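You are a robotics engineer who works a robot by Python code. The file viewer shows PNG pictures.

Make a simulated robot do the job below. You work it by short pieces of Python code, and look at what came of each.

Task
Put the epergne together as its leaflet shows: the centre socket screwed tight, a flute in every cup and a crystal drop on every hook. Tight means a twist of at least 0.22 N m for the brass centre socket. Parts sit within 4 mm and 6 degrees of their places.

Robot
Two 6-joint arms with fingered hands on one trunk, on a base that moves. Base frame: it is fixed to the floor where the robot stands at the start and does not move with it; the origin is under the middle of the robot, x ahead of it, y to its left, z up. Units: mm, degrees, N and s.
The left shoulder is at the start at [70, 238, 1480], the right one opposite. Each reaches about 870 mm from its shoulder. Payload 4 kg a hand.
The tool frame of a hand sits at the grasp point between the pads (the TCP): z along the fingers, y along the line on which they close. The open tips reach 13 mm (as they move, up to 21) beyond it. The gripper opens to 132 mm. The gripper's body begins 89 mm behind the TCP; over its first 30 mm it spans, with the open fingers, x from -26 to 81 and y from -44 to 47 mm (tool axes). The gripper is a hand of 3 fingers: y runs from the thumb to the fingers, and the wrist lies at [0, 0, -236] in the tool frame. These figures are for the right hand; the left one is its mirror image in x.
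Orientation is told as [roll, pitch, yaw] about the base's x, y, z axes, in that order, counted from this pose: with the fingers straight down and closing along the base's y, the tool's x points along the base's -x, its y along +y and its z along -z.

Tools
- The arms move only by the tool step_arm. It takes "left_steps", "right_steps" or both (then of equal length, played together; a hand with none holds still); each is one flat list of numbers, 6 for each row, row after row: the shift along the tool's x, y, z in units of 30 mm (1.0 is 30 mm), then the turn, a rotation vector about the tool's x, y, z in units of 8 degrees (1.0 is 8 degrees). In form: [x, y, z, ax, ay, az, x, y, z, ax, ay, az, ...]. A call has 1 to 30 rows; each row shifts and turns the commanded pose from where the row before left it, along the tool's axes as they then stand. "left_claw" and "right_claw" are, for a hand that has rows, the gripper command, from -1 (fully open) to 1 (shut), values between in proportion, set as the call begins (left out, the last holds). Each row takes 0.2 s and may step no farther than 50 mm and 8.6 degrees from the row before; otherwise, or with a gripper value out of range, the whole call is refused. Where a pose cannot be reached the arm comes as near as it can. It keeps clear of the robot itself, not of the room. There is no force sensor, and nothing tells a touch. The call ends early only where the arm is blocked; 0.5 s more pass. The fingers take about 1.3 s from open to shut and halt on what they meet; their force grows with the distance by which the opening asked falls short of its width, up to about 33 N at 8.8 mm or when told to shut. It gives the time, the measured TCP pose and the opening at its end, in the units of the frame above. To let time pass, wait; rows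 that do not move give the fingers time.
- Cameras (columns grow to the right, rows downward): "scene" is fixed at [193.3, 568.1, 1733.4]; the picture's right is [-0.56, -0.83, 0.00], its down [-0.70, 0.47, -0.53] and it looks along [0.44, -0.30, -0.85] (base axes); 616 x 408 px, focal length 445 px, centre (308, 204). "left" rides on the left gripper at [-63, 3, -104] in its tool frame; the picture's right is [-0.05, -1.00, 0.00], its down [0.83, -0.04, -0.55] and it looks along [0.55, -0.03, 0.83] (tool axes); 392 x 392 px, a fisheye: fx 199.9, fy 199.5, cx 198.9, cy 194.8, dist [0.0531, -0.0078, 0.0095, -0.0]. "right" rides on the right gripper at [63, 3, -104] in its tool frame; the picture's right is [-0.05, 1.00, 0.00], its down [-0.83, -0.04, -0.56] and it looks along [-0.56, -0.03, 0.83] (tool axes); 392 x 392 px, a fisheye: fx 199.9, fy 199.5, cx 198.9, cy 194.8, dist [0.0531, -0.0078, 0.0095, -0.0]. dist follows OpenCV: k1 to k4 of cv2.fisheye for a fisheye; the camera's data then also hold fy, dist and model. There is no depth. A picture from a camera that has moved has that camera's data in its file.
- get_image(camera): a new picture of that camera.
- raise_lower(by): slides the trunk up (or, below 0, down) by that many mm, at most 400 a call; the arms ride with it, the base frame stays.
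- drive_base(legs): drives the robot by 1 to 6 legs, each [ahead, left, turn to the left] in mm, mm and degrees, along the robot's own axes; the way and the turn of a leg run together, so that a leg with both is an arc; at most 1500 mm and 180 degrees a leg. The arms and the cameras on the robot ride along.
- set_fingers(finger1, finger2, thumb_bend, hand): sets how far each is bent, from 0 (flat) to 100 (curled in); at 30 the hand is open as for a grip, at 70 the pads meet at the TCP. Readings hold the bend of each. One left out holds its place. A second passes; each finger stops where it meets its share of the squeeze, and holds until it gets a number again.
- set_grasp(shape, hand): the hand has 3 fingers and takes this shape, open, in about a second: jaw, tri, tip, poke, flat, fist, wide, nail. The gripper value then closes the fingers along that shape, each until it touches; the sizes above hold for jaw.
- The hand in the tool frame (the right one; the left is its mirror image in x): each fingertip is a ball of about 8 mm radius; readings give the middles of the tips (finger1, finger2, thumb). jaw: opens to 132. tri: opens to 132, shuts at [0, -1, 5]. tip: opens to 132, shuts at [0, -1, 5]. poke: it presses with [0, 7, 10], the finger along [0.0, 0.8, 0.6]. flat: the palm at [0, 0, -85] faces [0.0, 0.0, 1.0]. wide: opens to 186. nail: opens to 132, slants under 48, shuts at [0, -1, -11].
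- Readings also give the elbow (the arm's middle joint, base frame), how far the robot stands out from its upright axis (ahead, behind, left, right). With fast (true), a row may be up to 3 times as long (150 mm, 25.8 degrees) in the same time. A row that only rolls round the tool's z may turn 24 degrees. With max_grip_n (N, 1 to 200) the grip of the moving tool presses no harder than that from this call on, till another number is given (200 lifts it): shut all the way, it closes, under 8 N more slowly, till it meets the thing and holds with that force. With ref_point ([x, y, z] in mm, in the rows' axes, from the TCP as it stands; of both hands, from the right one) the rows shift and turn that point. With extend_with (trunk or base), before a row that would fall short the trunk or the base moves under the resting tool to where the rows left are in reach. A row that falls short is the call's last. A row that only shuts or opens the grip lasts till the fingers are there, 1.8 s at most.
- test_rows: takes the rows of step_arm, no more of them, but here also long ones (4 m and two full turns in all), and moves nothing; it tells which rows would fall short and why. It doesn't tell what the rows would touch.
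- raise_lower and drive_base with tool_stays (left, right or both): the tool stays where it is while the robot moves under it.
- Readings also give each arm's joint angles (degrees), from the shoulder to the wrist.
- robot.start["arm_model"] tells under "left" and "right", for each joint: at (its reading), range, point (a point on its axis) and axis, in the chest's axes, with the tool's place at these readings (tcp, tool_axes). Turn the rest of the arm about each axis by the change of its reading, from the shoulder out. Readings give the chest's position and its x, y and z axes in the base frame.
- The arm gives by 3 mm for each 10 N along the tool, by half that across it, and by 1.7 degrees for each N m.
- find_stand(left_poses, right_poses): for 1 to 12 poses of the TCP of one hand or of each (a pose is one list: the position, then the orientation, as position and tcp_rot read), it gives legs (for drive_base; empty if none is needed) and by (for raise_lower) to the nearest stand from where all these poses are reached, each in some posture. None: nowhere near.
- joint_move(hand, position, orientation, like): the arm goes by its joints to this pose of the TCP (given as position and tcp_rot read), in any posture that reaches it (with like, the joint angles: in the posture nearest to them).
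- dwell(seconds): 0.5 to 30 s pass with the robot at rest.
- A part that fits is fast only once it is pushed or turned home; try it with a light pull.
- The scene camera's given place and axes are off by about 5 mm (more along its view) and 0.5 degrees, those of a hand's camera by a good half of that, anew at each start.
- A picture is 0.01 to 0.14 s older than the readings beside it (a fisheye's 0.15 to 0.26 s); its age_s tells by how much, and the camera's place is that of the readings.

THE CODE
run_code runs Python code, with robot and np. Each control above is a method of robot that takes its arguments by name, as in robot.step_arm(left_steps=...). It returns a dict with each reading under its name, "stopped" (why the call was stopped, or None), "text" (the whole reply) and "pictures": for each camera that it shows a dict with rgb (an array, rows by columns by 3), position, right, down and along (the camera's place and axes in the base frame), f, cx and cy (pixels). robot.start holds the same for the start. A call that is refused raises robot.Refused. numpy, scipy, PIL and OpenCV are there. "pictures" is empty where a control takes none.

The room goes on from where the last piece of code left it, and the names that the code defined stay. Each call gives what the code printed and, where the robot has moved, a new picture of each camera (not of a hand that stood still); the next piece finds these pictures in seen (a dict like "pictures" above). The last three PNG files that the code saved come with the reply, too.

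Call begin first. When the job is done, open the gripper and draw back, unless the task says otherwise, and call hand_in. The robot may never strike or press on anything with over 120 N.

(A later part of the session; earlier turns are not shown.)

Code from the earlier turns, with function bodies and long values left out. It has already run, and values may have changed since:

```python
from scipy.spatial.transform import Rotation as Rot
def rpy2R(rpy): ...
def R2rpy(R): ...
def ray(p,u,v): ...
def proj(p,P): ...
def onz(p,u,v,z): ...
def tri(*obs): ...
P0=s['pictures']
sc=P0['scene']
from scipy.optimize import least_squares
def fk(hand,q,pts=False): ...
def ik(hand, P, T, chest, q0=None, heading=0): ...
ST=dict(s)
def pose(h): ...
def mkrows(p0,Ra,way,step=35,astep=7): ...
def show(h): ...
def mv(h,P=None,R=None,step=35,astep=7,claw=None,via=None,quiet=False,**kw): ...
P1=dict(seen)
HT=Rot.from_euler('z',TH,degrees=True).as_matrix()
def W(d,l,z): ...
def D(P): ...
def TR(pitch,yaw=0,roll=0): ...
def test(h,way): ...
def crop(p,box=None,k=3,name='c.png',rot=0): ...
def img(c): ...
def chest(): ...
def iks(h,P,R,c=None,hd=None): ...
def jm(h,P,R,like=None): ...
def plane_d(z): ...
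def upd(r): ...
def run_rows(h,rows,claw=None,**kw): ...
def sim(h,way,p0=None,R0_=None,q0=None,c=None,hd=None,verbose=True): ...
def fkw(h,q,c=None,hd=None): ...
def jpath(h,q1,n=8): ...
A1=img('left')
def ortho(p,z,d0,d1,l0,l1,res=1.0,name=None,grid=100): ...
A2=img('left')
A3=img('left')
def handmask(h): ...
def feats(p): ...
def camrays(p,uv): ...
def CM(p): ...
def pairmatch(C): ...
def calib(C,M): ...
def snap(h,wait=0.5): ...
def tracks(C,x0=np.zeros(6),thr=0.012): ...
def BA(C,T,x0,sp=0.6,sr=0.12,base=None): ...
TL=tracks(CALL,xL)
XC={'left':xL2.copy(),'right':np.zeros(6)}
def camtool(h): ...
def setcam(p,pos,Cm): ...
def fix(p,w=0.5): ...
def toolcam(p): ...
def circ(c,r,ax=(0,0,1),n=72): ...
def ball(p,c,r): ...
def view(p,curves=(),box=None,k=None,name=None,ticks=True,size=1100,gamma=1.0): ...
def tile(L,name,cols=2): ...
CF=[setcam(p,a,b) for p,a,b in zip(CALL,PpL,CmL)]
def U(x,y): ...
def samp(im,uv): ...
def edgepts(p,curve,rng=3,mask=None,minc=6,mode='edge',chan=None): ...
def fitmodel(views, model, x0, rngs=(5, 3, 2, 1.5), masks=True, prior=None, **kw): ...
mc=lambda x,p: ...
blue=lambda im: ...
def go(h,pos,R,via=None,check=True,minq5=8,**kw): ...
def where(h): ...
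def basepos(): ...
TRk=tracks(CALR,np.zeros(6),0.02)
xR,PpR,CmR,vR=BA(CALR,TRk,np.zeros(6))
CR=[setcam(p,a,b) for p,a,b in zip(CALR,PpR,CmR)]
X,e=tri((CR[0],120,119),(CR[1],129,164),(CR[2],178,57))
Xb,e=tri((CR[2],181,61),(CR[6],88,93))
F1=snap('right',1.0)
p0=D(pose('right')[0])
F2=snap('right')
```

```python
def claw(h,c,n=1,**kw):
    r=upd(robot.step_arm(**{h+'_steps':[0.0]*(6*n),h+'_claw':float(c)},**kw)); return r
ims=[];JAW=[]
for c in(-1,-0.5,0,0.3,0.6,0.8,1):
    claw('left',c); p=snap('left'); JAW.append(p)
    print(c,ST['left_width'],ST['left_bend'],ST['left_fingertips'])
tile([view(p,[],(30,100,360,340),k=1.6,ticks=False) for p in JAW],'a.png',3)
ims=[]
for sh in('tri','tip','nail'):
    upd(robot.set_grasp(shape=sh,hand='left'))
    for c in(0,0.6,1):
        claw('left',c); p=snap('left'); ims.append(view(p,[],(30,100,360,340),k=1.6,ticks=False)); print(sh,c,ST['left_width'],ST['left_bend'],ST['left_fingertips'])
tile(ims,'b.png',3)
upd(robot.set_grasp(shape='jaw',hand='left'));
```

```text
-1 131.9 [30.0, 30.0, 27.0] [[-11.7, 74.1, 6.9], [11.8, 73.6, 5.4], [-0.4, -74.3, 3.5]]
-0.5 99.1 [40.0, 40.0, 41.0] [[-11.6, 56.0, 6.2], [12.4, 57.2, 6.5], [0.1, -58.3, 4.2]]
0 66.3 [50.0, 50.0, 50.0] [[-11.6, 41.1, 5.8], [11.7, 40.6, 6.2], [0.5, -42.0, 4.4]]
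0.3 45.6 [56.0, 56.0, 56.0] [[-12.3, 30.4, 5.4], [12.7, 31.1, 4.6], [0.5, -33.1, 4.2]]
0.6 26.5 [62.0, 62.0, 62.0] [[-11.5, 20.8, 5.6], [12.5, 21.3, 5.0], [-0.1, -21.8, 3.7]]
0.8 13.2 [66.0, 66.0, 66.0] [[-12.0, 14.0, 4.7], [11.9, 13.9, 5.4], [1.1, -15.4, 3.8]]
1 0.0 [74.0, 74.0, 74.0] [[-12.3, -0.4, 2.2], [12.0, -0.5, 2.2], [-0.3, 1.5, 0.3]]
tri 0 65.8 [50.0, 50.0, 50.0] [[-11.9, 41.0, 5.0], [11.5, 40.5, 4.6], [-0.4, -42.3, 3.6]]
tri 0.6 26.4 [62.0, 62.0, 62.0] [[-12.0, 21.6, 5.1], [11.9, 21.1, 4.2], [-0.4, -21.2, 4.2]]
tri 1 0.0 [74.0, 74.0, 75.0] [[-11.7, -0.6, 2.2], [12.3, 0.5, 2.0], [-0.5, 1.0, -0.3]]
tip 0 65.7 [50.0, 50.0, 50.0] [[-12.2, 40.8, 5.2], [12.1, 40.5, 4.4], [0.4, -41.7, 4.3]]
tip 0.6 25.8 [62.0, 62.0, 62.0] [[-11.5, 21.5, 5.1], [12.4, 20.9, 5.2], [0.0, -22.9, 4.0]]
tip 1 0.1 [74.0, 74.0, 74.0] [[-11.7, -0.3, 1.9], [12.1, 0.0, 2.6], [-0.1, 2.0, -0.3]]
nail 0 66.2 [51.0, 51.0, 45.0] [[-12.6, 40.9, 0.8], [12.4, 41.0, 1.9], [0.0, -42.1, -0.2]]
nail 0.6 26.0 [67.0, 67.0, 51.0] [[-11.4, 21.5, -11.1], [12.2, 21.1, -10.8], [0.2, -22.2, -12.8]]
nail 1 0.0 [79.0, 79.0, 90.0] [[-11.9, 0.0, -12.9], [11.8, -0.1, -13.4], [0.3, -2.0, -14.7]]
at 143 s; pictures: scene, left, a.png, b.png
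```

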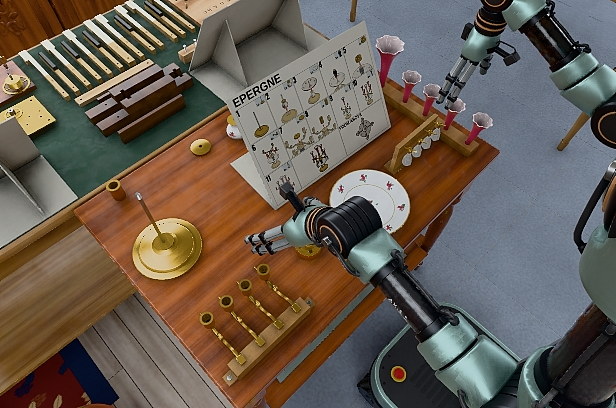

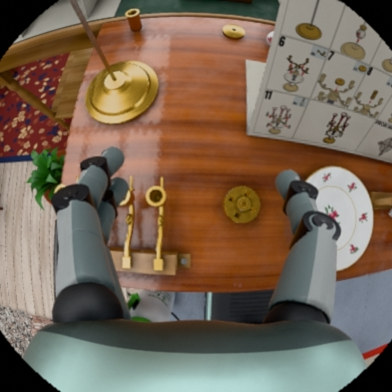

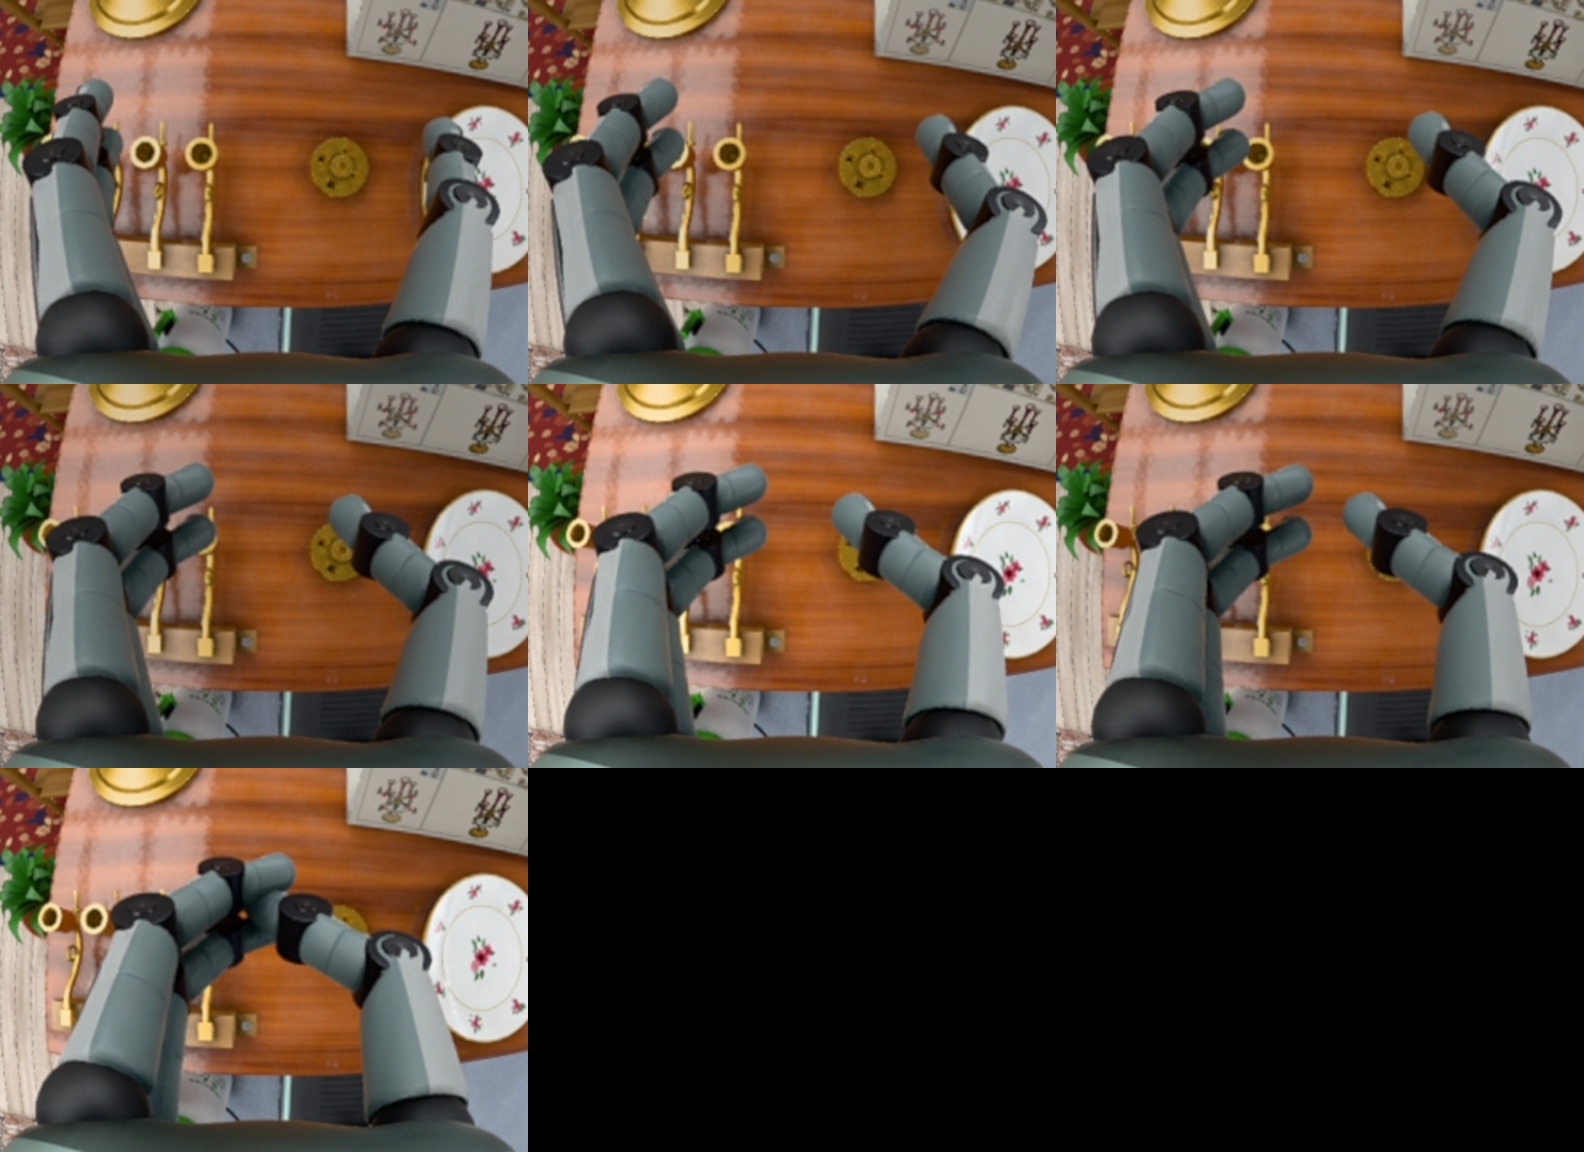

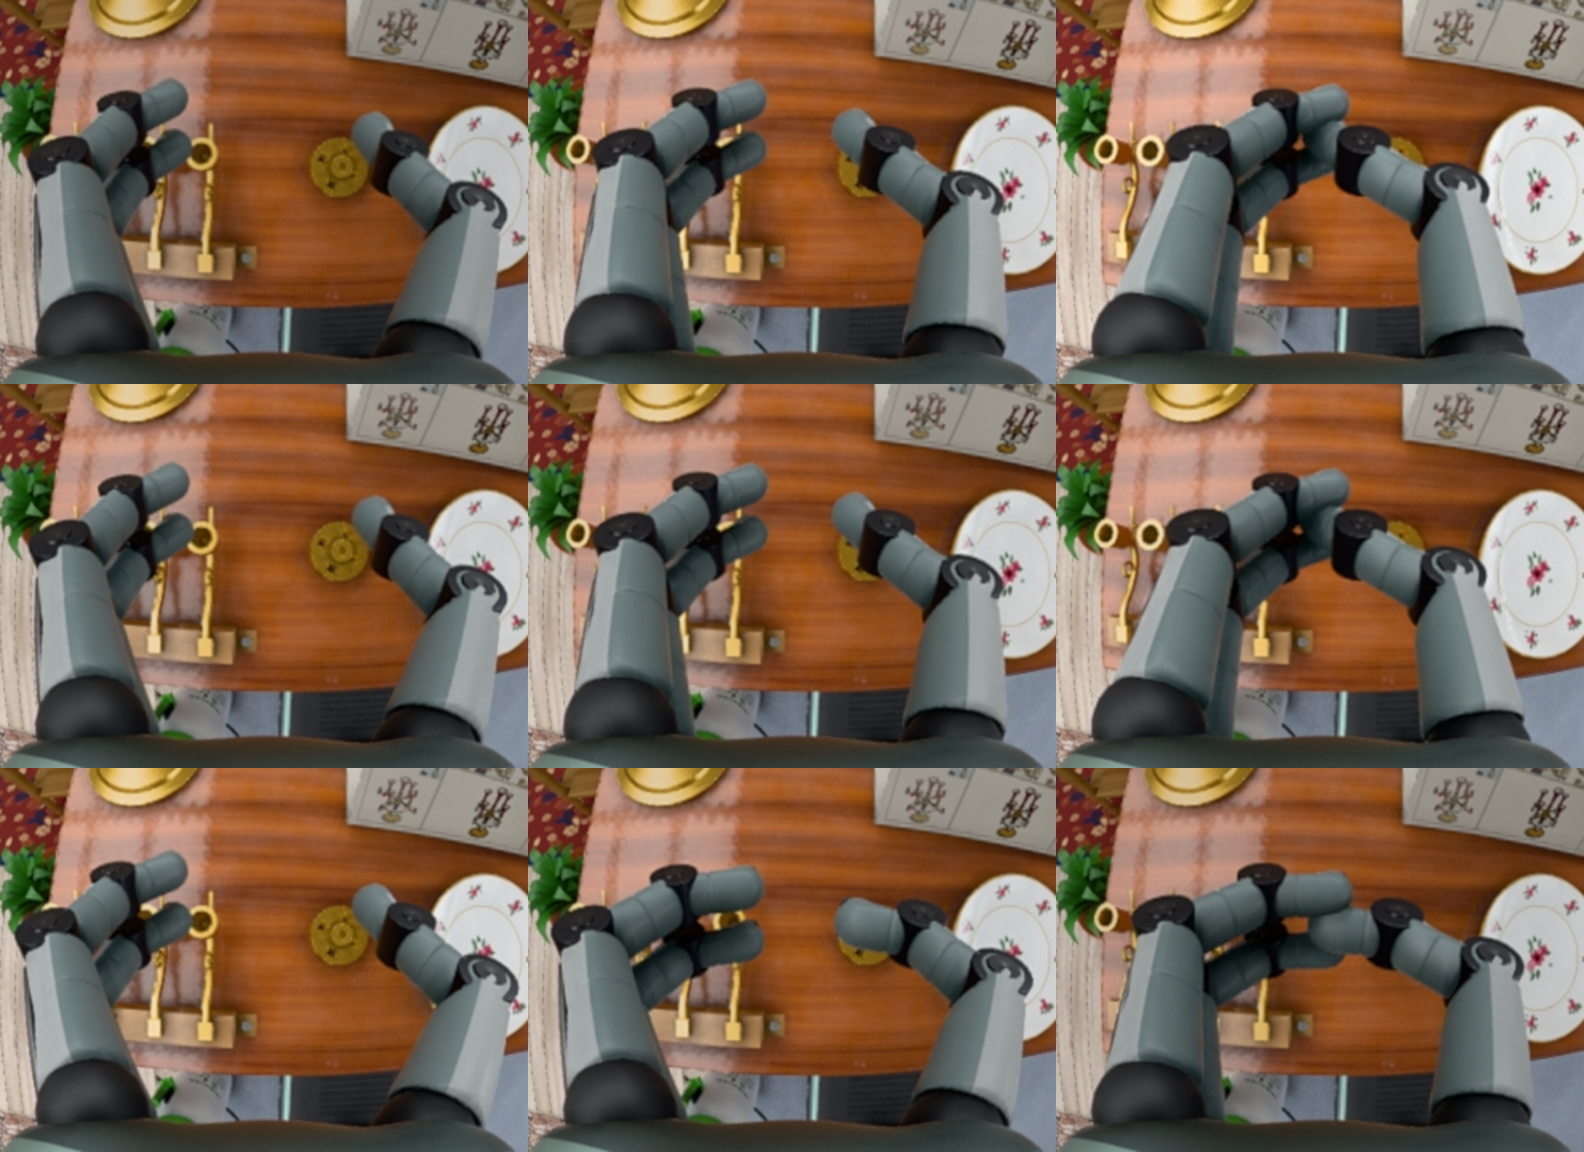

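```python
def fixraw(p,h):
    x=XC[h]; Cm=Rot.from_matrix(CM(p)).as_matrix()
    q=setcam(p,p['position']+Cm@x[:3],Cm@Rot.from_rotvec(np.radians(x[3:])).as_matrix()); q['h']=h; return q
L0=fixraw(P0['left'],'left');L1=fixraw(P1['left'],'left')
tile([view(L0,[],(90,100,250,260),size=750),view(L1,[],(100,100,260,260),size=750),view(CF[4],[],(210,0,370,160),size=750),view(CR[2],[],(232,0,392,200),size=750)],'a.png')
tile([view(CF[3],[],(232,80,392,240),size=750),view(CF[2],[],(150,150,310,310),size=750),view(fixraw(P0['right'],'right'),[],(170,0,392,160),size=750),view(S1 if 'S1' in dir() else seen['scene'],[],(330,280,560,408),size=750)],'b.png')
```

```text
at 143 s; pictures: a.png, b.png
```

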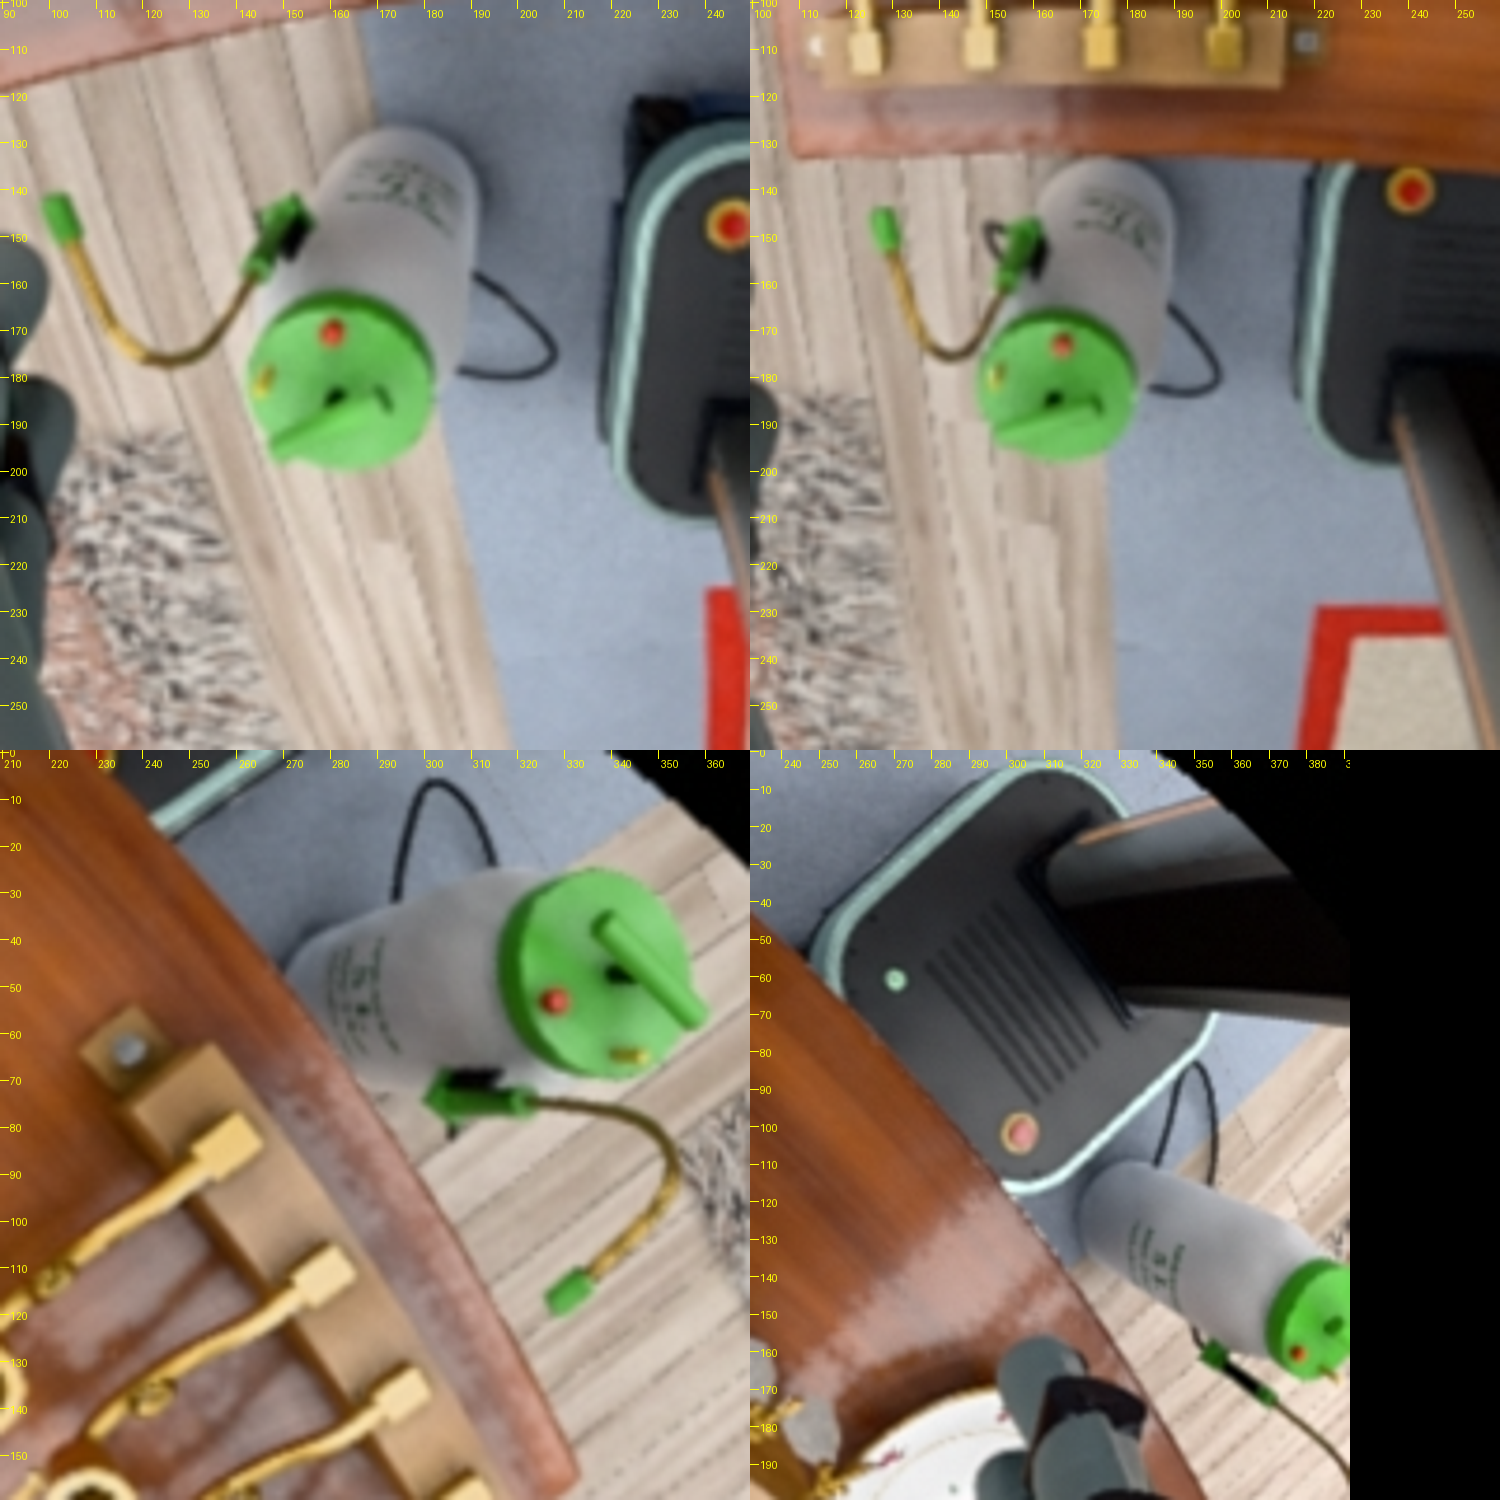

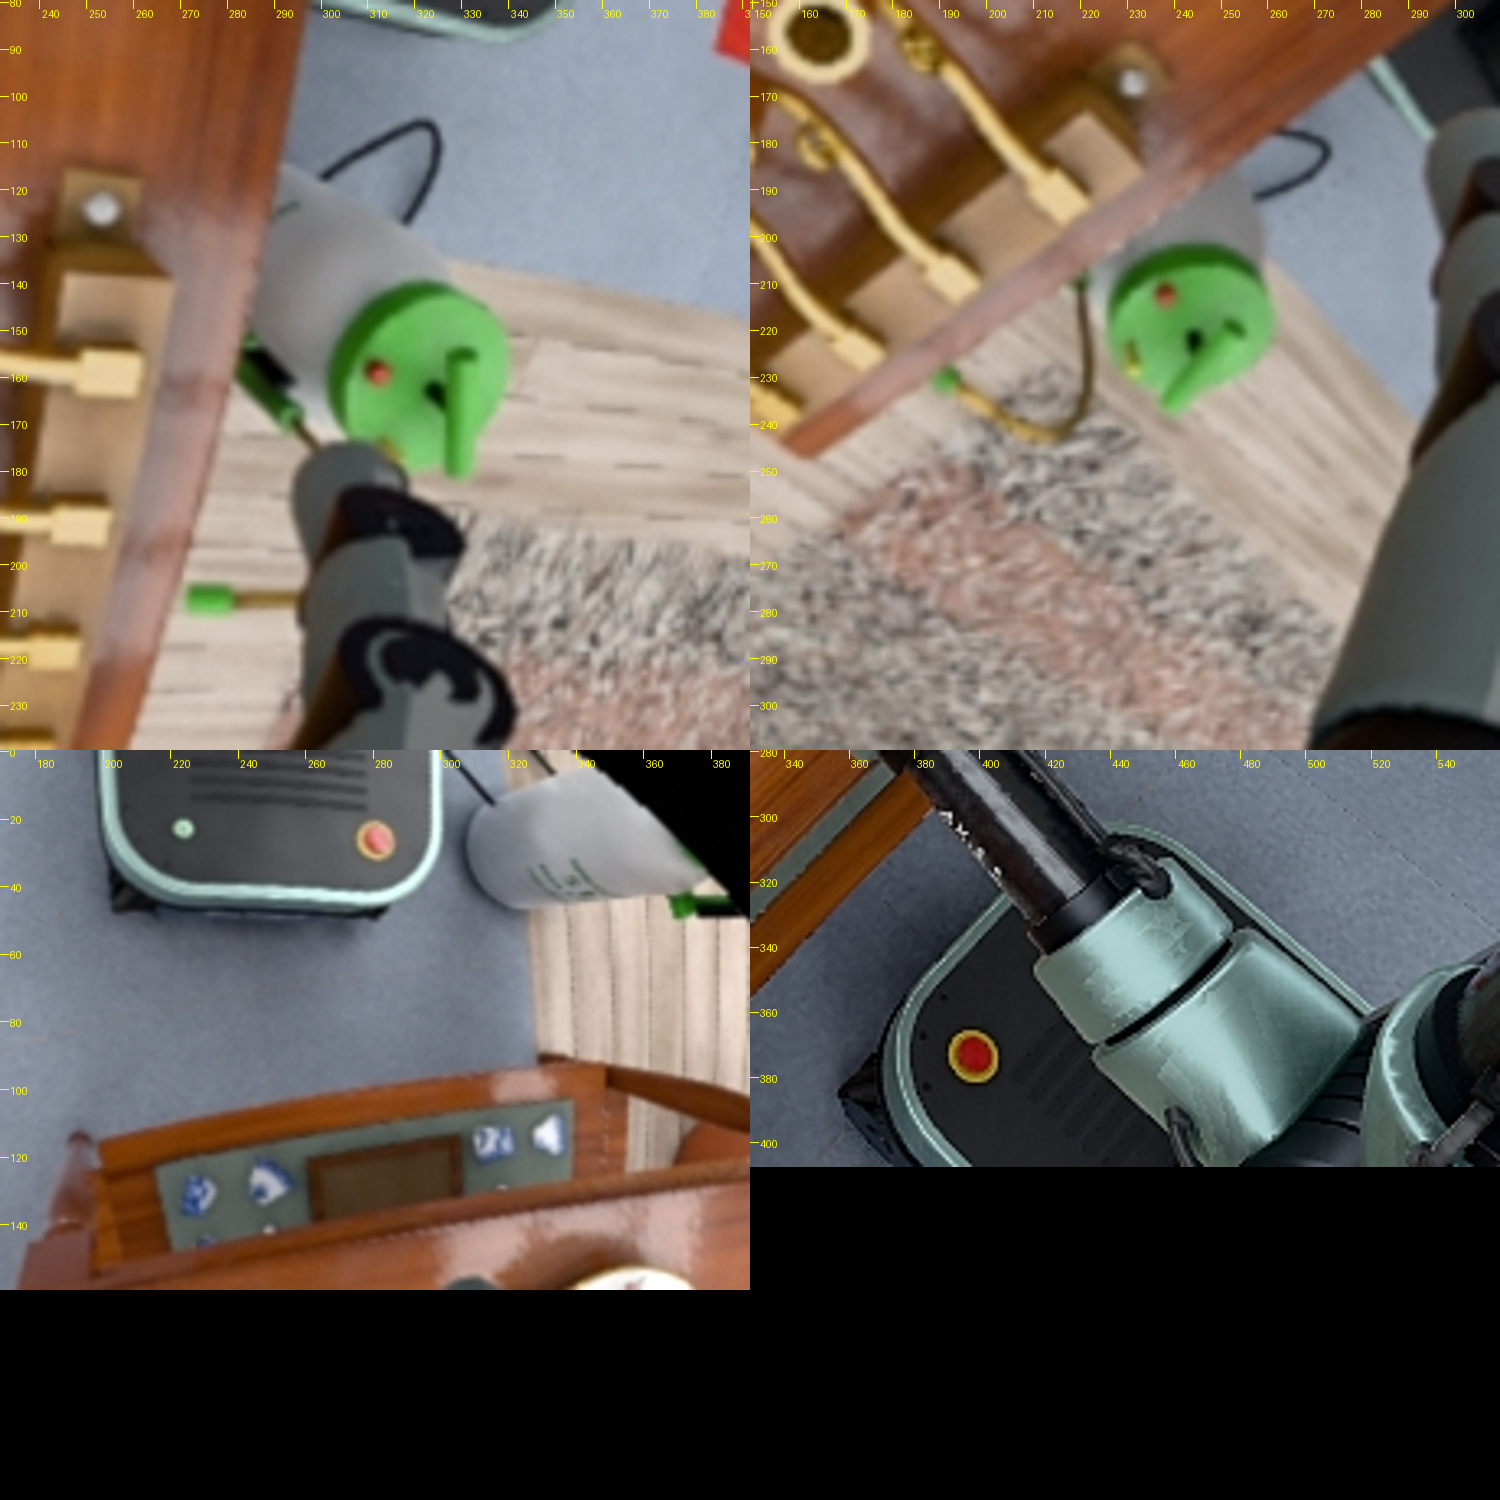

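```python
R00=fixraw(P0['right'],'right')
for n,o in dict(red=[(L0,160,170),(L1,166,173),(CF[4],327.5,53),(CR[2],378,161),(CF[3],312,159)],
 capc=[(L0,161,184),(CF[4],341,47),(CR[2],387,154)],
 hose=[(L0,208,175),(L1,199.5,179),(CF[4],302,6),(CR[2],351,83),(CF[3],323,106),(CF[2],273,182)],
 nozzle=[(L0,101,141),(CF[4],327,119),(CF[3],271,207)],
 tcorner=[(L0,62,127),(L1,109,133),(CF[4],333,155)],
 ).items():
    X_,e=tri(*o); print(n,D(X_),e)
print('table corners',D(onz(CR[0],101,66,780)),D(onz(fixraw(A1,'left'),279,211,780)),D(onz(fixraw(A3,'left'),178,141,780)))
for z in(0,50,100):
    print(z,'wheel FR',onz(R00,202,47,z),'FL',onz(R00,283,49,z),onz(L0,224,120,z),'side',onz(L0,217,190,z))
print('leg',D(onz(R00,194,113,0)),D(onz(R00,331,91,0)))
for z in (150,200,250): print('shelf',z,D(onz(R00,199,115,z)),D(onz(R00,349,93,z)))
print(ST['stands out']); basepos()
```

```text
red [206.73 434.   486.76] [1.97 1.7  1.95 4.11 1.81]
capc [148.93 442.77 486.59] [3.76 1.36 4.17]
hose [-52.   280.59  83.66] [ 3.74 13.2   1.21 19.87  5.29  1.09]
nozzle [381.62 535.03 627.57] [0.91 1.17 0.4 ]
tcorner [460.8  525.91 772.22] [2.03 0.78 1.81]
table corners [ 476.   -404.62  780.  ] [1112.79 -398.17  780.  ] [1093.39  536.77  780.  ]
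0 wheel FR [ 211.9  -201.29    0.  ] FL [208.08 232.86   0.  ] [209.51 197.7    0.  ] side [-247.15  195.24    0.  ]
50 wheel FR [ 218.71 -202.65   50.  ] FL [215.06 212.37  50.  ] [220.16 204.29  50.  ] side [-215.71  201.94   50.  ]
100 wheel FR [ 225.52 -204.02  100.  ] FL [222.03 191.89 100.  ] [230.81 210.88 100.  ] side [-184.28  208.64  100.  ]
leg [ 516.26 -356.9     0.  ] [505.4  486.61   0.  ]
shelf 150 [ 505.66 -326.99  150.  ] [497.58 506.63 150.  ]
shelf 200 [ 496.3 -325.2  200. ] [488.63 466.12 200.  ]
shelf 250 [ 486.93 -323.42  250.  ] [479.67 425.61 250.  ]
[500.0, 257.0, 370.0, 329.0]
base d 144 l -29 heading 0.3 chest z 1478
at 143 s; pictures: none, as the robot has not moved
```

```python
def onplane(p,u,v,P,n):
    o,d=ray(p,u,v); n=np.array(n,float); return o+d*((np.array(P)-o)@n)/(d@n)
pc=toolcam(JAW[0])
def T_(x,y,col,row): return (30+(x-528*col)/1.6-.5,100+(y-384*row)/1.6-.5)
pts={132:[(53,156),(76,104),(468,196),(455,145),0,0],66:[(1114,155),(1180,102),(1532,197),(1461,142),2,0],46:[(77,533),(143,484),(460,577),(383,524),0,1],26:[(622,527),(694,483),(972,572),(888,521),1,1],13:[(1168,524),(1240,483),(1484,570),(1402,519),2,1],0:[(145,909),(221,868),(398,948),(303,906),0,2]}
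for w,v in pts.items():
    o=[onplane(pc,*T_(*v[i],v[4],v[5]),[x,0,0],[1,0,0]) for i,x in zip(range(4),(-21,-20,-10,-9))]
    print(w,np.array(o)[:,1:].round(0).tolist())
print('knuckle',onplane(pc,*T_(100,345,0,0),[-22,0,0],[1,0,0]),onplane(pc,*T_(440,350,0,0),[-10,0,0],[1,0,0]))
# leaflet plane from BA points
Xs=np.array([D(X) for X,o in TL+TRk]); m=(Xs[:,0]>735)&(Xs[:,0]<920)&(Xs[:,1]>-250)&(Xs[:,1]<165)&(Xs[:,2]>795)&(Xs[:,2]<1045)
A=np.c_[np.ones(m.sum()),Xs[m,1],Xs[m,2]-780]; r=least_squares(lambda c:A@c-Xs[m,0],[750,0,0.55],loss='cauchy'); print(m.sum(),r.x.round(4).tolist()); LEAF=r.x
f1=fix(F1)
tile([view(CR[5],[],(70,70,270,220),size=1400)],'a.png',1)
view(CR[1],[],(100,40,320,260),size=1200,name='b.png');
```

```text
132 [[56.0, -51.0], [67.0, -19.0], [-56.0, -47.0], [-68.0, -17.0]]
66 [[54.0, -51.0], [49.0, -17.0], [-59.0, -48.0], [-47.0, -17.0]]
46 [[50.0, -47.0], [43.0, -16.0], [-54.0, -46.0], [-39.0, -16.0]]
26 [[47.0, -44.0], [35.0, -15.0], [-50.0, -44.0], [-30.0, -15.0]]
13 [[42.0, -43.0], [29.0, -14.0], [-45.0, -43.0], [-25.0, -14.0]]
0 [[33.0, -42.0], [17.0, -14.0], [-36.0, -40.0], [-10.0, -18.0]]
knuckle [-22.    23.1  -93.98] [-10.   -29.64 -89.45]
773 [735.8823, 0.0266, 0.5956]
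at 143 s; pictures: a.png, b.png
```

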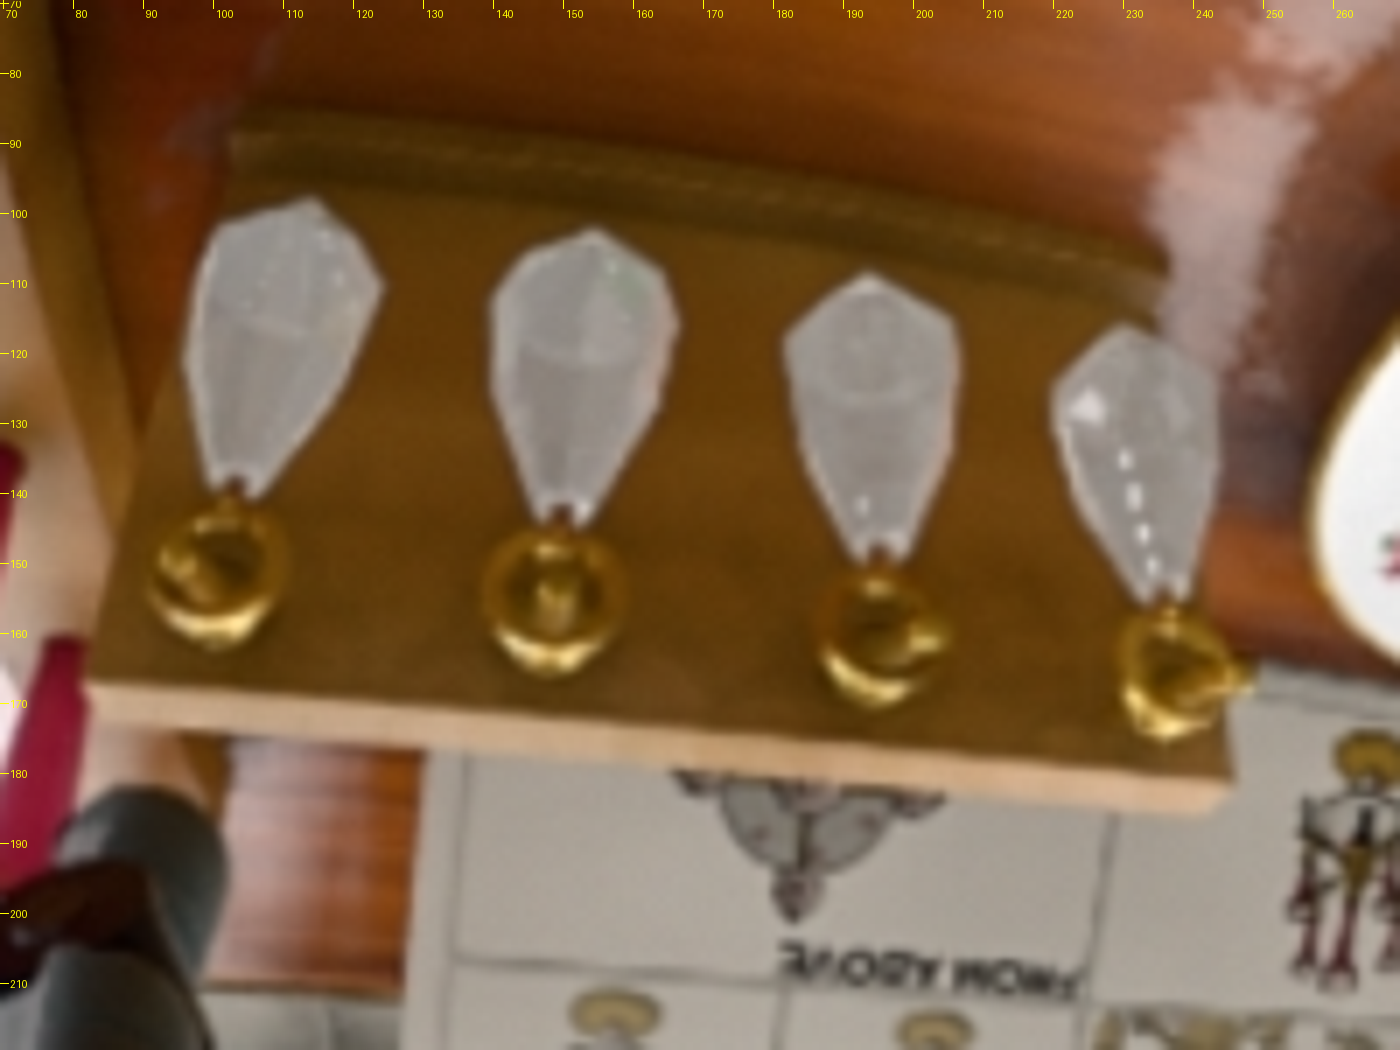

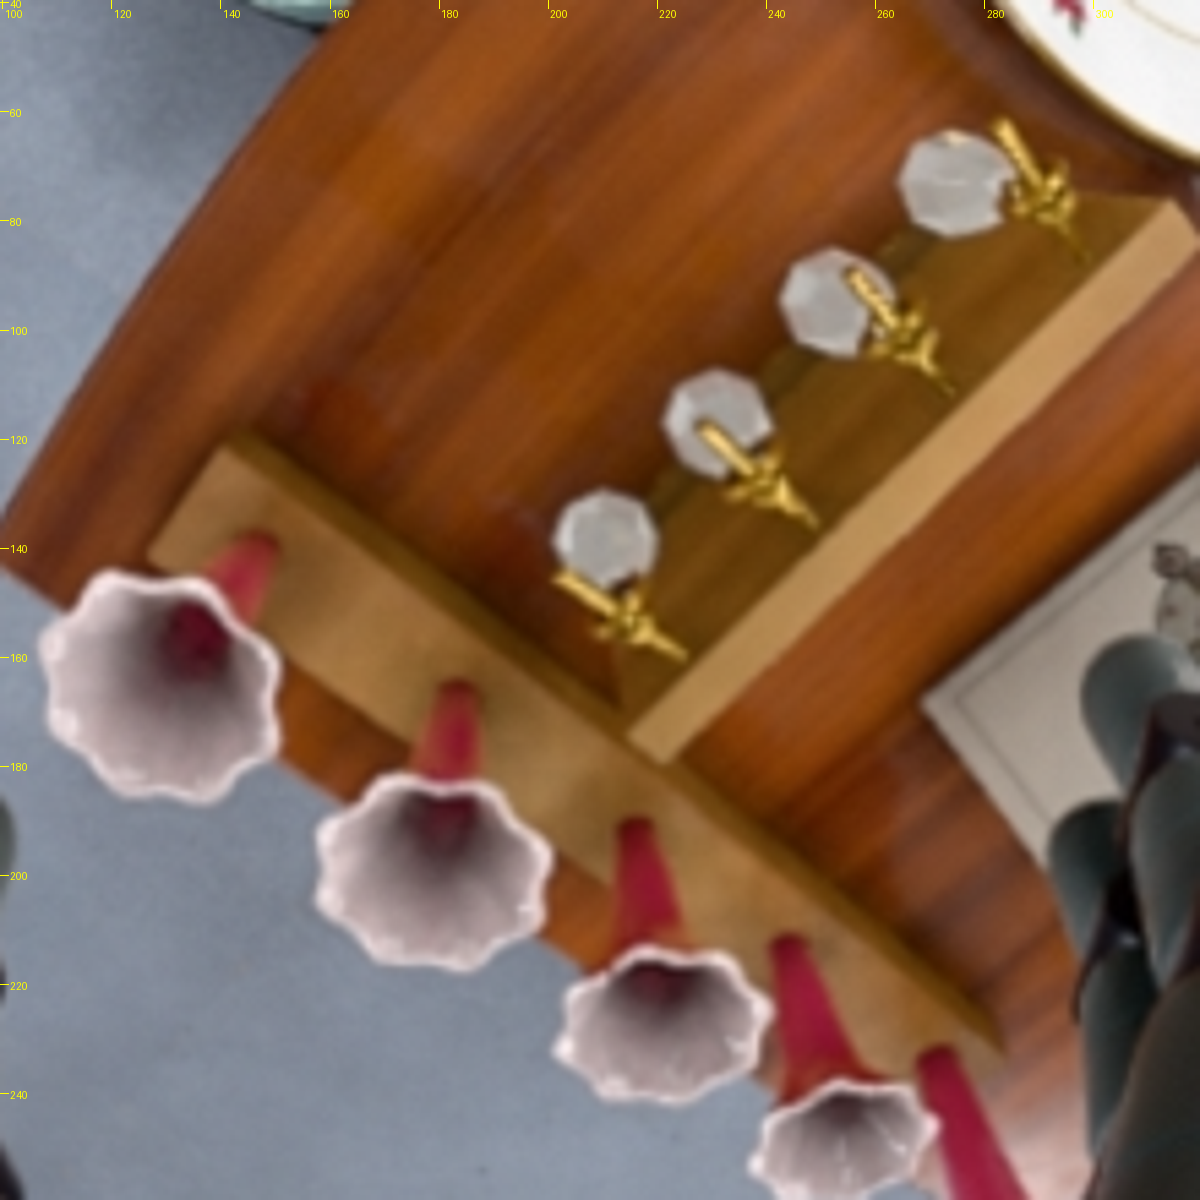

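```python
f2=fix(F2)
FL=[]
for o in [[(f2,128,99)],[(CR[0],133,177),(CR[1],179,199),(CR[2],136,111)],[(CR[0],146,222),(CR[1],221,227),(CR[2],106,157)],[(CR[0],156,256),(CR[1],254,249)],[(CR[0],164,308),(f2,169,291),(R00,229,327)]]:
    if len(o)>1: X_,e=tri(*o); print(D(X_),e)
    else: X_=onz(*o[0],891); print(D(X_))
    FL.append(D(X_))
for n,o in dict(boardTR=[(CR[5],82,167),(CR[1],214,175)],boardTL=[(CR[5],246,181),(CR[1],314,76)],ring1=[(CR[5],101,151),(CR[1],213,152)],ring2=[(CR[5],149,155),(CR[1],238,127)],ring3=[(CR[5],195,160),(CR[1],264,100)],ring4=[(CR[5],236,165),(CR[1],290,75)],
  pin1=[(CR[5],95,150),(CR[1],202,145)],pin4=[(CR[5],247,167),(CR[1],283,62)],rackc=[(CR[1],140,120),(f1,67,59)],rackc2=[(CR[1],126,141),(f1,31,71)]).items():
    X_,e=tri(*o); print(n,D(X_),e)
a1=fixraw(A1,'left');a2=fixraw(A2,'left');a3=fixraw(A3,'left')
view(a2,[],(0,100,392,330),size=1500,name='a.png');
```

```text
[ 543.51 -348.71  891.  ]
[ 621.11 -339.77  893.18] [0.27 0.38 0.11]
[ 692.37 -337.88  894.29] [1.38 0.47 0.98]
[ 755.52 -332.29  904.46] [1.27 1.27]
[ 837.73 -330.53  957.03] [2.11 1.02 1.7 ]
boardTR [ 633.49 -289.36  884.45] [0.9 0.9]
boardTL [ 630.16 -130.24  883.2 ] [0.01 0.01]
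ring1 [ 614.44 -270.56  878.31] [0.84 0.84]
ring2 [ 614.4  -230.5   877.63] [0.75 0.75]
ring3 [ 613.1  -190.16  877.74] [0.05 0.05]
ring4 [ 613.33 -149.72  876.61] [0.2 0.2]
pin1 [ 596.63 -270.44  889.16] [0.37 0.37]
pin4 [ 594.85 -150.58  888.92] [0.16 0.16]
rackc [ 522.56 -319.68  810.33] [0.54 0.54]
rackc2 [ 523.87 -360.04  809.2 ] [0. 0.]
at 143 s; pictures: a.png
```

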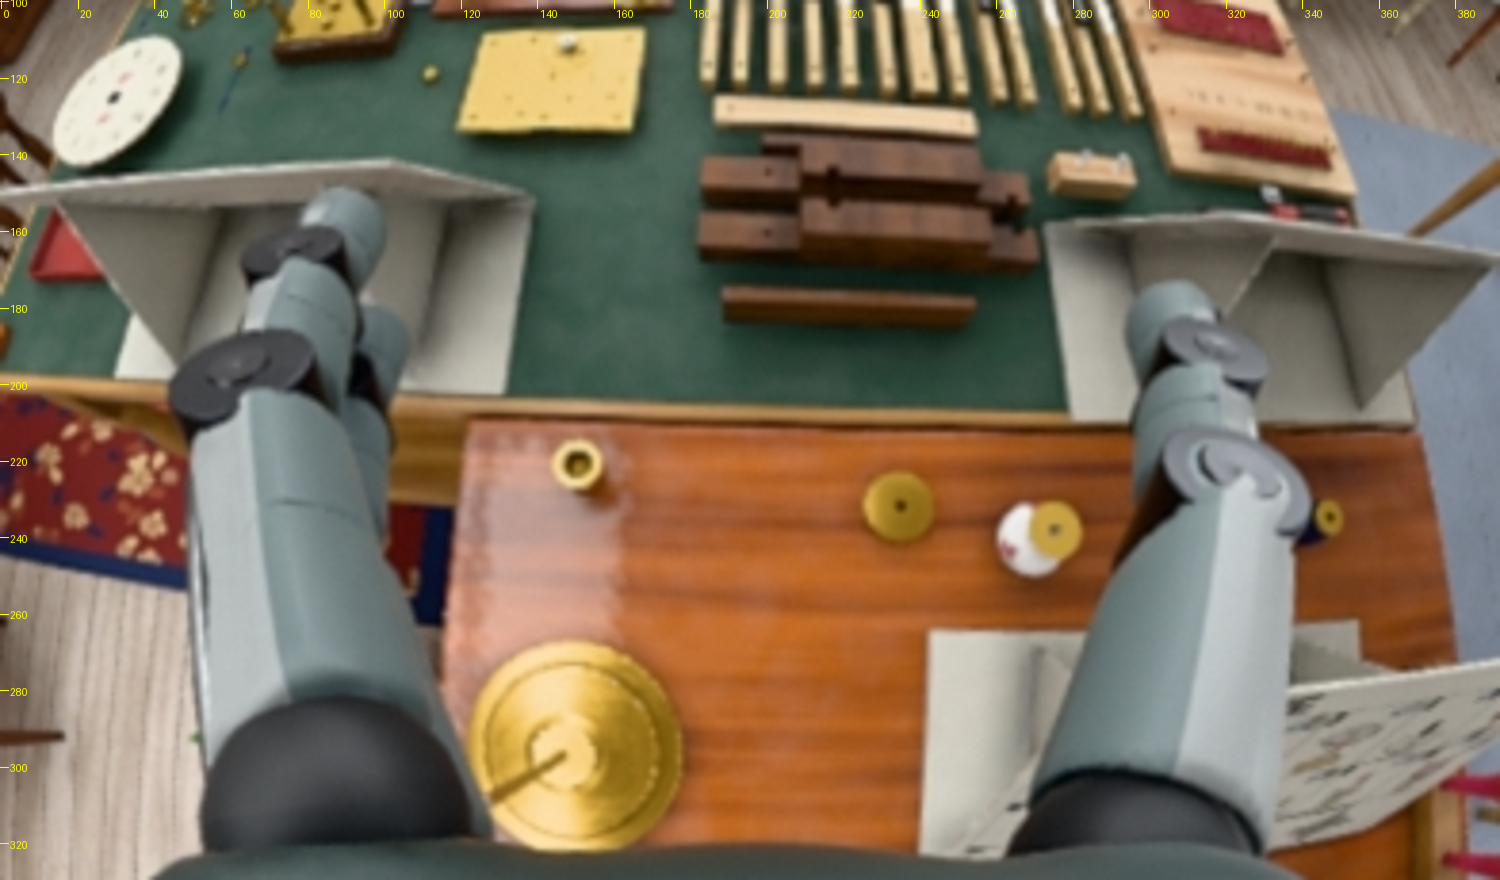

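```python
lv=fixraw(seen['left'],'left')
for n,o in dict(knoptop=[(a1,*U(413,814)),(a2,275,237.5),(a3,324,177)],bal=[(a1,*U(738,825)),(a2,347,234.5)],socket=[(a1,*U(104,740)),(a2,150.5,220.5),(a3,216,150),(lv,133,12)],cap=[(a2,234.5,231.5),(a3,294,163.5),(lv,234,30)],
   rodbase=[(a2,147,296.5),(lv,113,77)],rodtop=[(a3,229.5,238),(sc,138,194)],oleafTL=[(a1,*U(422,501)),(a2,333,161)],oleaf2=[(a2,102,142),(a3,187,57)],lbase=[(a2,242.5,264),(lv,247,60)]).items():
    X_,e=tri(*o); print(n,D(X_),e)
print('oleafTR',D(onz(a1,*U(1103,535),1045)))
from scipy.spatial import cKDTree
def cylpts(c,r,z0,z1,st=4,cap=True):
    n=max(8,int(2*np.pi*r/st)); t=np.linspace(0,2*np.pi,n,endpoint=False); zs=np.linspace(z0,z1,max(2,int((z1-z0)/st)+1))
    P=[np.c_[c[0]+r*np.cos(t),c[1]+r*np.sin(t),np.full(n,z)] for z in zs]
    if cap:
        for rr in np.arange(0,r,st):
            n=max(1,int(2*np.pi*rr/st)); t=np.linspace(0,2*np.pi,n,endpoint=False); P.append(np.c_[c[0]+rr*np.cos(t),c[1]+rr*np.sin(t),np.full(n,z1)])
    return np.vstack(P)
def revpts(c,prof,st=4):
    P=[]
    for (r0,z0),(r1,z1) in zip(prof[:-1],prof[1:]):
        for a in np.linspace(0,1,max(2,int(np.hypot(r1-r0,z1-z0)/st)+1)):
            r=r0+a*(r1-r0);z=z0+a*(z1-z0);n=max(6,int(2*np.pi*r/st));t=np.linspace(0,2*np.pi,n,endpoint=False)
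            P.append(np.c_[c[0]+r*np.cos(t),c[1]+r*np.sin(t),np.full(n,c[2]+z)])
    return np.vstack(P)
def quadpts(a,b,c,d_,st=5):
    a,b,c,d_=[np.array(x,float) for x in(a,b,c,d_)]
    u=np.linspace(0,1,max(2,int(max(np.linalg.norm(b-a),np.linalg.norm(c-d_))/st)+1))[:,None,None];v=np.linspace(0,1,max(2,int(max(np.linalg.norm(d_-a),np.linalg.norm(c-b))/st)+1))[None,:,None]
    return ((1-v)*((1-u)*a+u*b)+v*((1-u)*d_+u*c)).reshape(-1,3)
def boxpts(d0,d1,l0,l1,z0,z1,st=5):
    return np.vstack([quadpts((d0,l0,z1),(d1,l0,z1),(d1,l1,z1),(d0,l1,z1),st)]+[quadpts((*a,z0),(*b,z0),(*b,z1),(*a,z1),st) for a,b in[((d0,l0),(d1,l0)),((d1,l0),(d1,l1)),((d1,l1),(d0,l1)),((d0,l1),(d0,l0))]])
def linepts(pts,r=0,st=3):
    pts=np.array(pts,float);P=np.vstack([np.linspace(a,b,max(2,int(np.linalg.norm(b-a)/st)+1)) for a,b in zip(pts[:-1],pts[1:])])
    return P if r==0 else np.vstack([P+r*np.array(o) for o in[(1,0,0),(-1,0,0),(0,1,0),(0,-1,0),(0,0,1),(0,0,-1)]])
ENV={}
def env(n,P): ENV[n]=cKDTree(P)
lp=lambda l,z:(LEAF[0]+LEAF[1]*l+LEAF[2]*(z-780),l,z)
env('table',boxpts(463,1112,-405,537,690,780,5))
env('bench',np.vstack([boxpts(1105,1700,-410,1150,690,790,12),quadpts((1320,25,790),(1320,-420,790),(1160,-420,1060),(1160,25,1060),8),quadpts((1320,500,790),(1320,930,790),(1150,930,1060),(1150,500,1060),8),boxpts(1120,1320,-400,20,790,850,10),boxpts(1110,1320,500,930,790,850,10)]))
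env('leaflet',np.vstack([quadpts(lp(172,780),lp(-257,780),lp(-257,1048),lp(172,1048),4),quadpts((740,172,784),(730,-257,784),(935,-262,784),(945,168,784))]+[quadpts(lp(l,780),(930,l,780),lp(l,990),lp(l,990)) for l in(95,-180)]))
FLP=[(8,-85),(10,-55),(14,-25),(20,-8),(28,0)]
for i in range(4): env('flute%d'%i,revpts([FL[i][0],FL[i][1],895],FLP))
env('flute4',revpts([838,-331,958],[(9,-150),(13,-90),(20,-40),(30,-12),(39,0)]))
env('fluterack',boxpts(522,865,-361,-312,780,810))
env('droprack',np.vstack([boxpts(630,644,-291,-129,780,886),boxpts(615,670,-291,-129,780,790)]))
DROP=[(614,l) for l in(-270.5,-230.5,-190.2,-149.8)]
for i,c in enumerate(DROP): env('drop%d'%i,np.vstack([revpts([*c,878],[(1,-58),(12,-45),(12,-35),(3,-10),(8,0),(2,9)]),linepts([(595,c[1],889),(630,c[1],876)])]))
env('dish',revpts([601.2,-5.5,780],[(0,6),(40,7),(63,13),(100,31),(100,27),(63,9),(40,0)]))
env('hub',np.vstack([cylpts((622.2,184.1),30,780,805),cylpts((622.2,184.1),10.5,805,816)]))
env('armrack',boxpts(503,542,266,515,780,808))
for i in range(4):
    l=318+52*i; env('arm%d'%i,np.vstack([linepts([(516,l,814),(545,l,814),(590,l,803),(626,l,818)],4),cylpts((626,l),13,822,858),linepts([(620,l,812),(658,l,822)],1.5),linepts([(591,l,810),(591,l,822)],6)]))
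env('foot',revpts([850,424,780],[(82,0),(80,6),(66,8),(22,24),(20,32),(4,32)]));env('rod',cylpts((850,424),4,800,1010))
env('knop',revpts([1028,68,780],[(18,0),(30,25),(14,55),(22,68),(0,68)]))
env('bal',revpts([1030,-165,780],[(16,0),(20,40),(15,70),(0,70)]))
env('cap',cylpts((1045,182),28,780,792));env('socket',cylpts((1060,428),17,780,830))
def handsph(h,w):
    S=[];sg=1 if h=='right' else -1
    pip=np.interp(w,[0,13,26,46,66,132,186],[36,43,48,52,56,57,75]);dip=np.interp(w,[0,13,26,46,66,132,186],[17,28,34,42,49,68,95]);pz=np.interp(w,[0,66,132,186],[-42,-50,-50,-56])
    for x,sy,e in((-12,1,0),(12,1,0),(0,-1,1)):
        ch=[(x,sy*26,-92,13),(x,sy*pip,pz,11.5+e),(x,sy*dip,-16,9.5+e),(x,sy*(w/2+8+e*.5),5,8+e*.5)]
        for a,b in zip(ch[:-1],ch[1:]): S+=list(np.linspace(a,b,5))
    nf=len(S)
    for y in(-20,0,20):
        for z in(-112,-130):S.append((0,y,z,30))
    for z in np.arange(-155,-200,-15):S.append((0,0,z,45))
    S+=[(0,0,-215,52),(0,0,-240,55),(sg*63,3,-112,22),(sg*70,3,-122,22),(sg*55,0,-135,16),(sg*45,0,-150,20)]
    return np.array(S,float)
HELD={'left':None,'right':None}
def robsph(h,P,R,q=None,w=None,c=None,hd=None):
    S=handsph(h,ST[h+'_width'] if w is None else w); lab=['fing']*45+['hand']*(len(S)-49)+['cam']*4
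    if HELD[h] is not None: S=np.vstack([S,HELD[h]]); lab+=['held']*len(HELD[h])
    C=S[:,:3]@R.T+P; r=S[:,3]
    if q is not None:
        _,_,o=fkw(h,q,c,hd); A=np.vstack([np.linspace(o[5],o[4],7),np.linspace(o[4],o[3],4),np.linspace(o[3],o[1],8)])
        C=np.vstack([C,A]); r=np.r_[r,[50,42,40,40,42,48,52],[55,58,62,68],[68]+[56]*7]; lab+=['arm']*len(A)
    return C@HT,r,lab
def clear(h,poses,w=None,ign=(),c=None,hd=None):
    out={}
    for k,(P,R,q) in enumerate(poses):
        C,r,lab=robsph(h,P,R,q,w,c,hd)
        for n,t in ENV.items():
            if n in ign: continue
            dd=t.query(C,distance_upper_bound=130)[0]-r; i=dd.argmin()
            if dd[i]<out.get(n,(60,))[0]: out[n]=(round(float(dd[i]),1),lab[i],k)
    return dict(sorted(out.items(),key=lambda x:x[1][0]))
def simp(h,way,p0=None,Ra=None,q0=None,c=None,hd=None,step=12,astep=4):
    if p0 is None: p0,Ra=pose(h)
    q=np.array(ST[h+'_joint angles'] if q0 is None else q0,float)
    c0,h0=chest(); c=c0 if c is None else np.array(c); hd=h0 if hd is None else hd
    rows=mkrows(p0,Ra,way,step,astep); p=np.array(p0,float);R=Ra.copy(); out=[];E=[]
    for w in rows:
        p=p+R@(w[:3]*30); R=R@Rot.from_rotvec(np.radians(w[3:]*8)).as_matrix()
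        q,e=ik(h,p,R,c,q,hd); out.append((p.copy(),R.copy(),q));E.append(e)
    return out,np.array(E)
def go(h,pos,R,via=None,ign=(),margin=8,minq5=8,dry=False,**kw):
    via=[(W(*p),r) for p,r in (via or [])]
    out,E=simp(h,via+[(W(*pos),R)]); Q=np.array([o[2] for o in out])
    dq=np.abs(np.diff(np.vstack([ST[h+'_joint angles'],Q]),axis=0)).max()
    cl=clear(h,out,ign=ign); bad=[k for k,v in cl.items() if v[0]<margin]
    msg='err %.1f minq5 %.0f dq %.0f qend %s clear %s'%(E.max(),np.abs(Q[:,5]).min(),dq,Q[-1].round(0),{k:v for k,v in cl.items() if v[0]<35})
    if dry: print(msg); return
    if E.max()>2 or np.abs(Q[:,5]).min()<minq5 or dq>35 or bad: raise RuntimeError('plan bad: '+msg+' min %s max %s'%(Q.min(0),Q.max(0)))
    kw.setdefault('quiet',True)
    return mv(h,W(*pos),R,via=via,**kw)
print(clear('right',[(W(561,-250,901),TR(-35),None)]))
```

```text
knoptop [1013.9    87.24  818.71] [ 6.66 14.91 14.36]
bal [1015.3  -166.44  859.21] [1.94 1.94]
socket [1054.25  429.16  829.92] [1.64 1.52 3.   2.72]
cap [1043.89  185.93  785.68] [3.2  3.33 0.96]
rodbase [847.05 423.48 828.21] [1.97 1.97]
rodtop [ 848.81  431.83 1029.67] [2.2 2.2]
oleafTL [1138.18   21.78 1066.71] [5.07 5.07]
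oleaf2 [1163.78  509.63 1038.45] [1.27 1.27]
lbase [944.38 160.23 781.3 ] [1.07 1.07]
oleafTR [1165.34 -379.53 1045.  ]
{'flute0': (-4.3, 'fing', 0), 'drop2': (21.5, 'fing', 0), 'flute1': (22.9, 'fing', 0), 'drop3': (28.9, 'fing', 0), 'droprack': (51.1, 'fing', 0), 'drop1': (52.3, 'fing', 0), 'drop0': (54.2, 'fing', 0)}
at 143 s; pictures: none, as the robot has not moved
```

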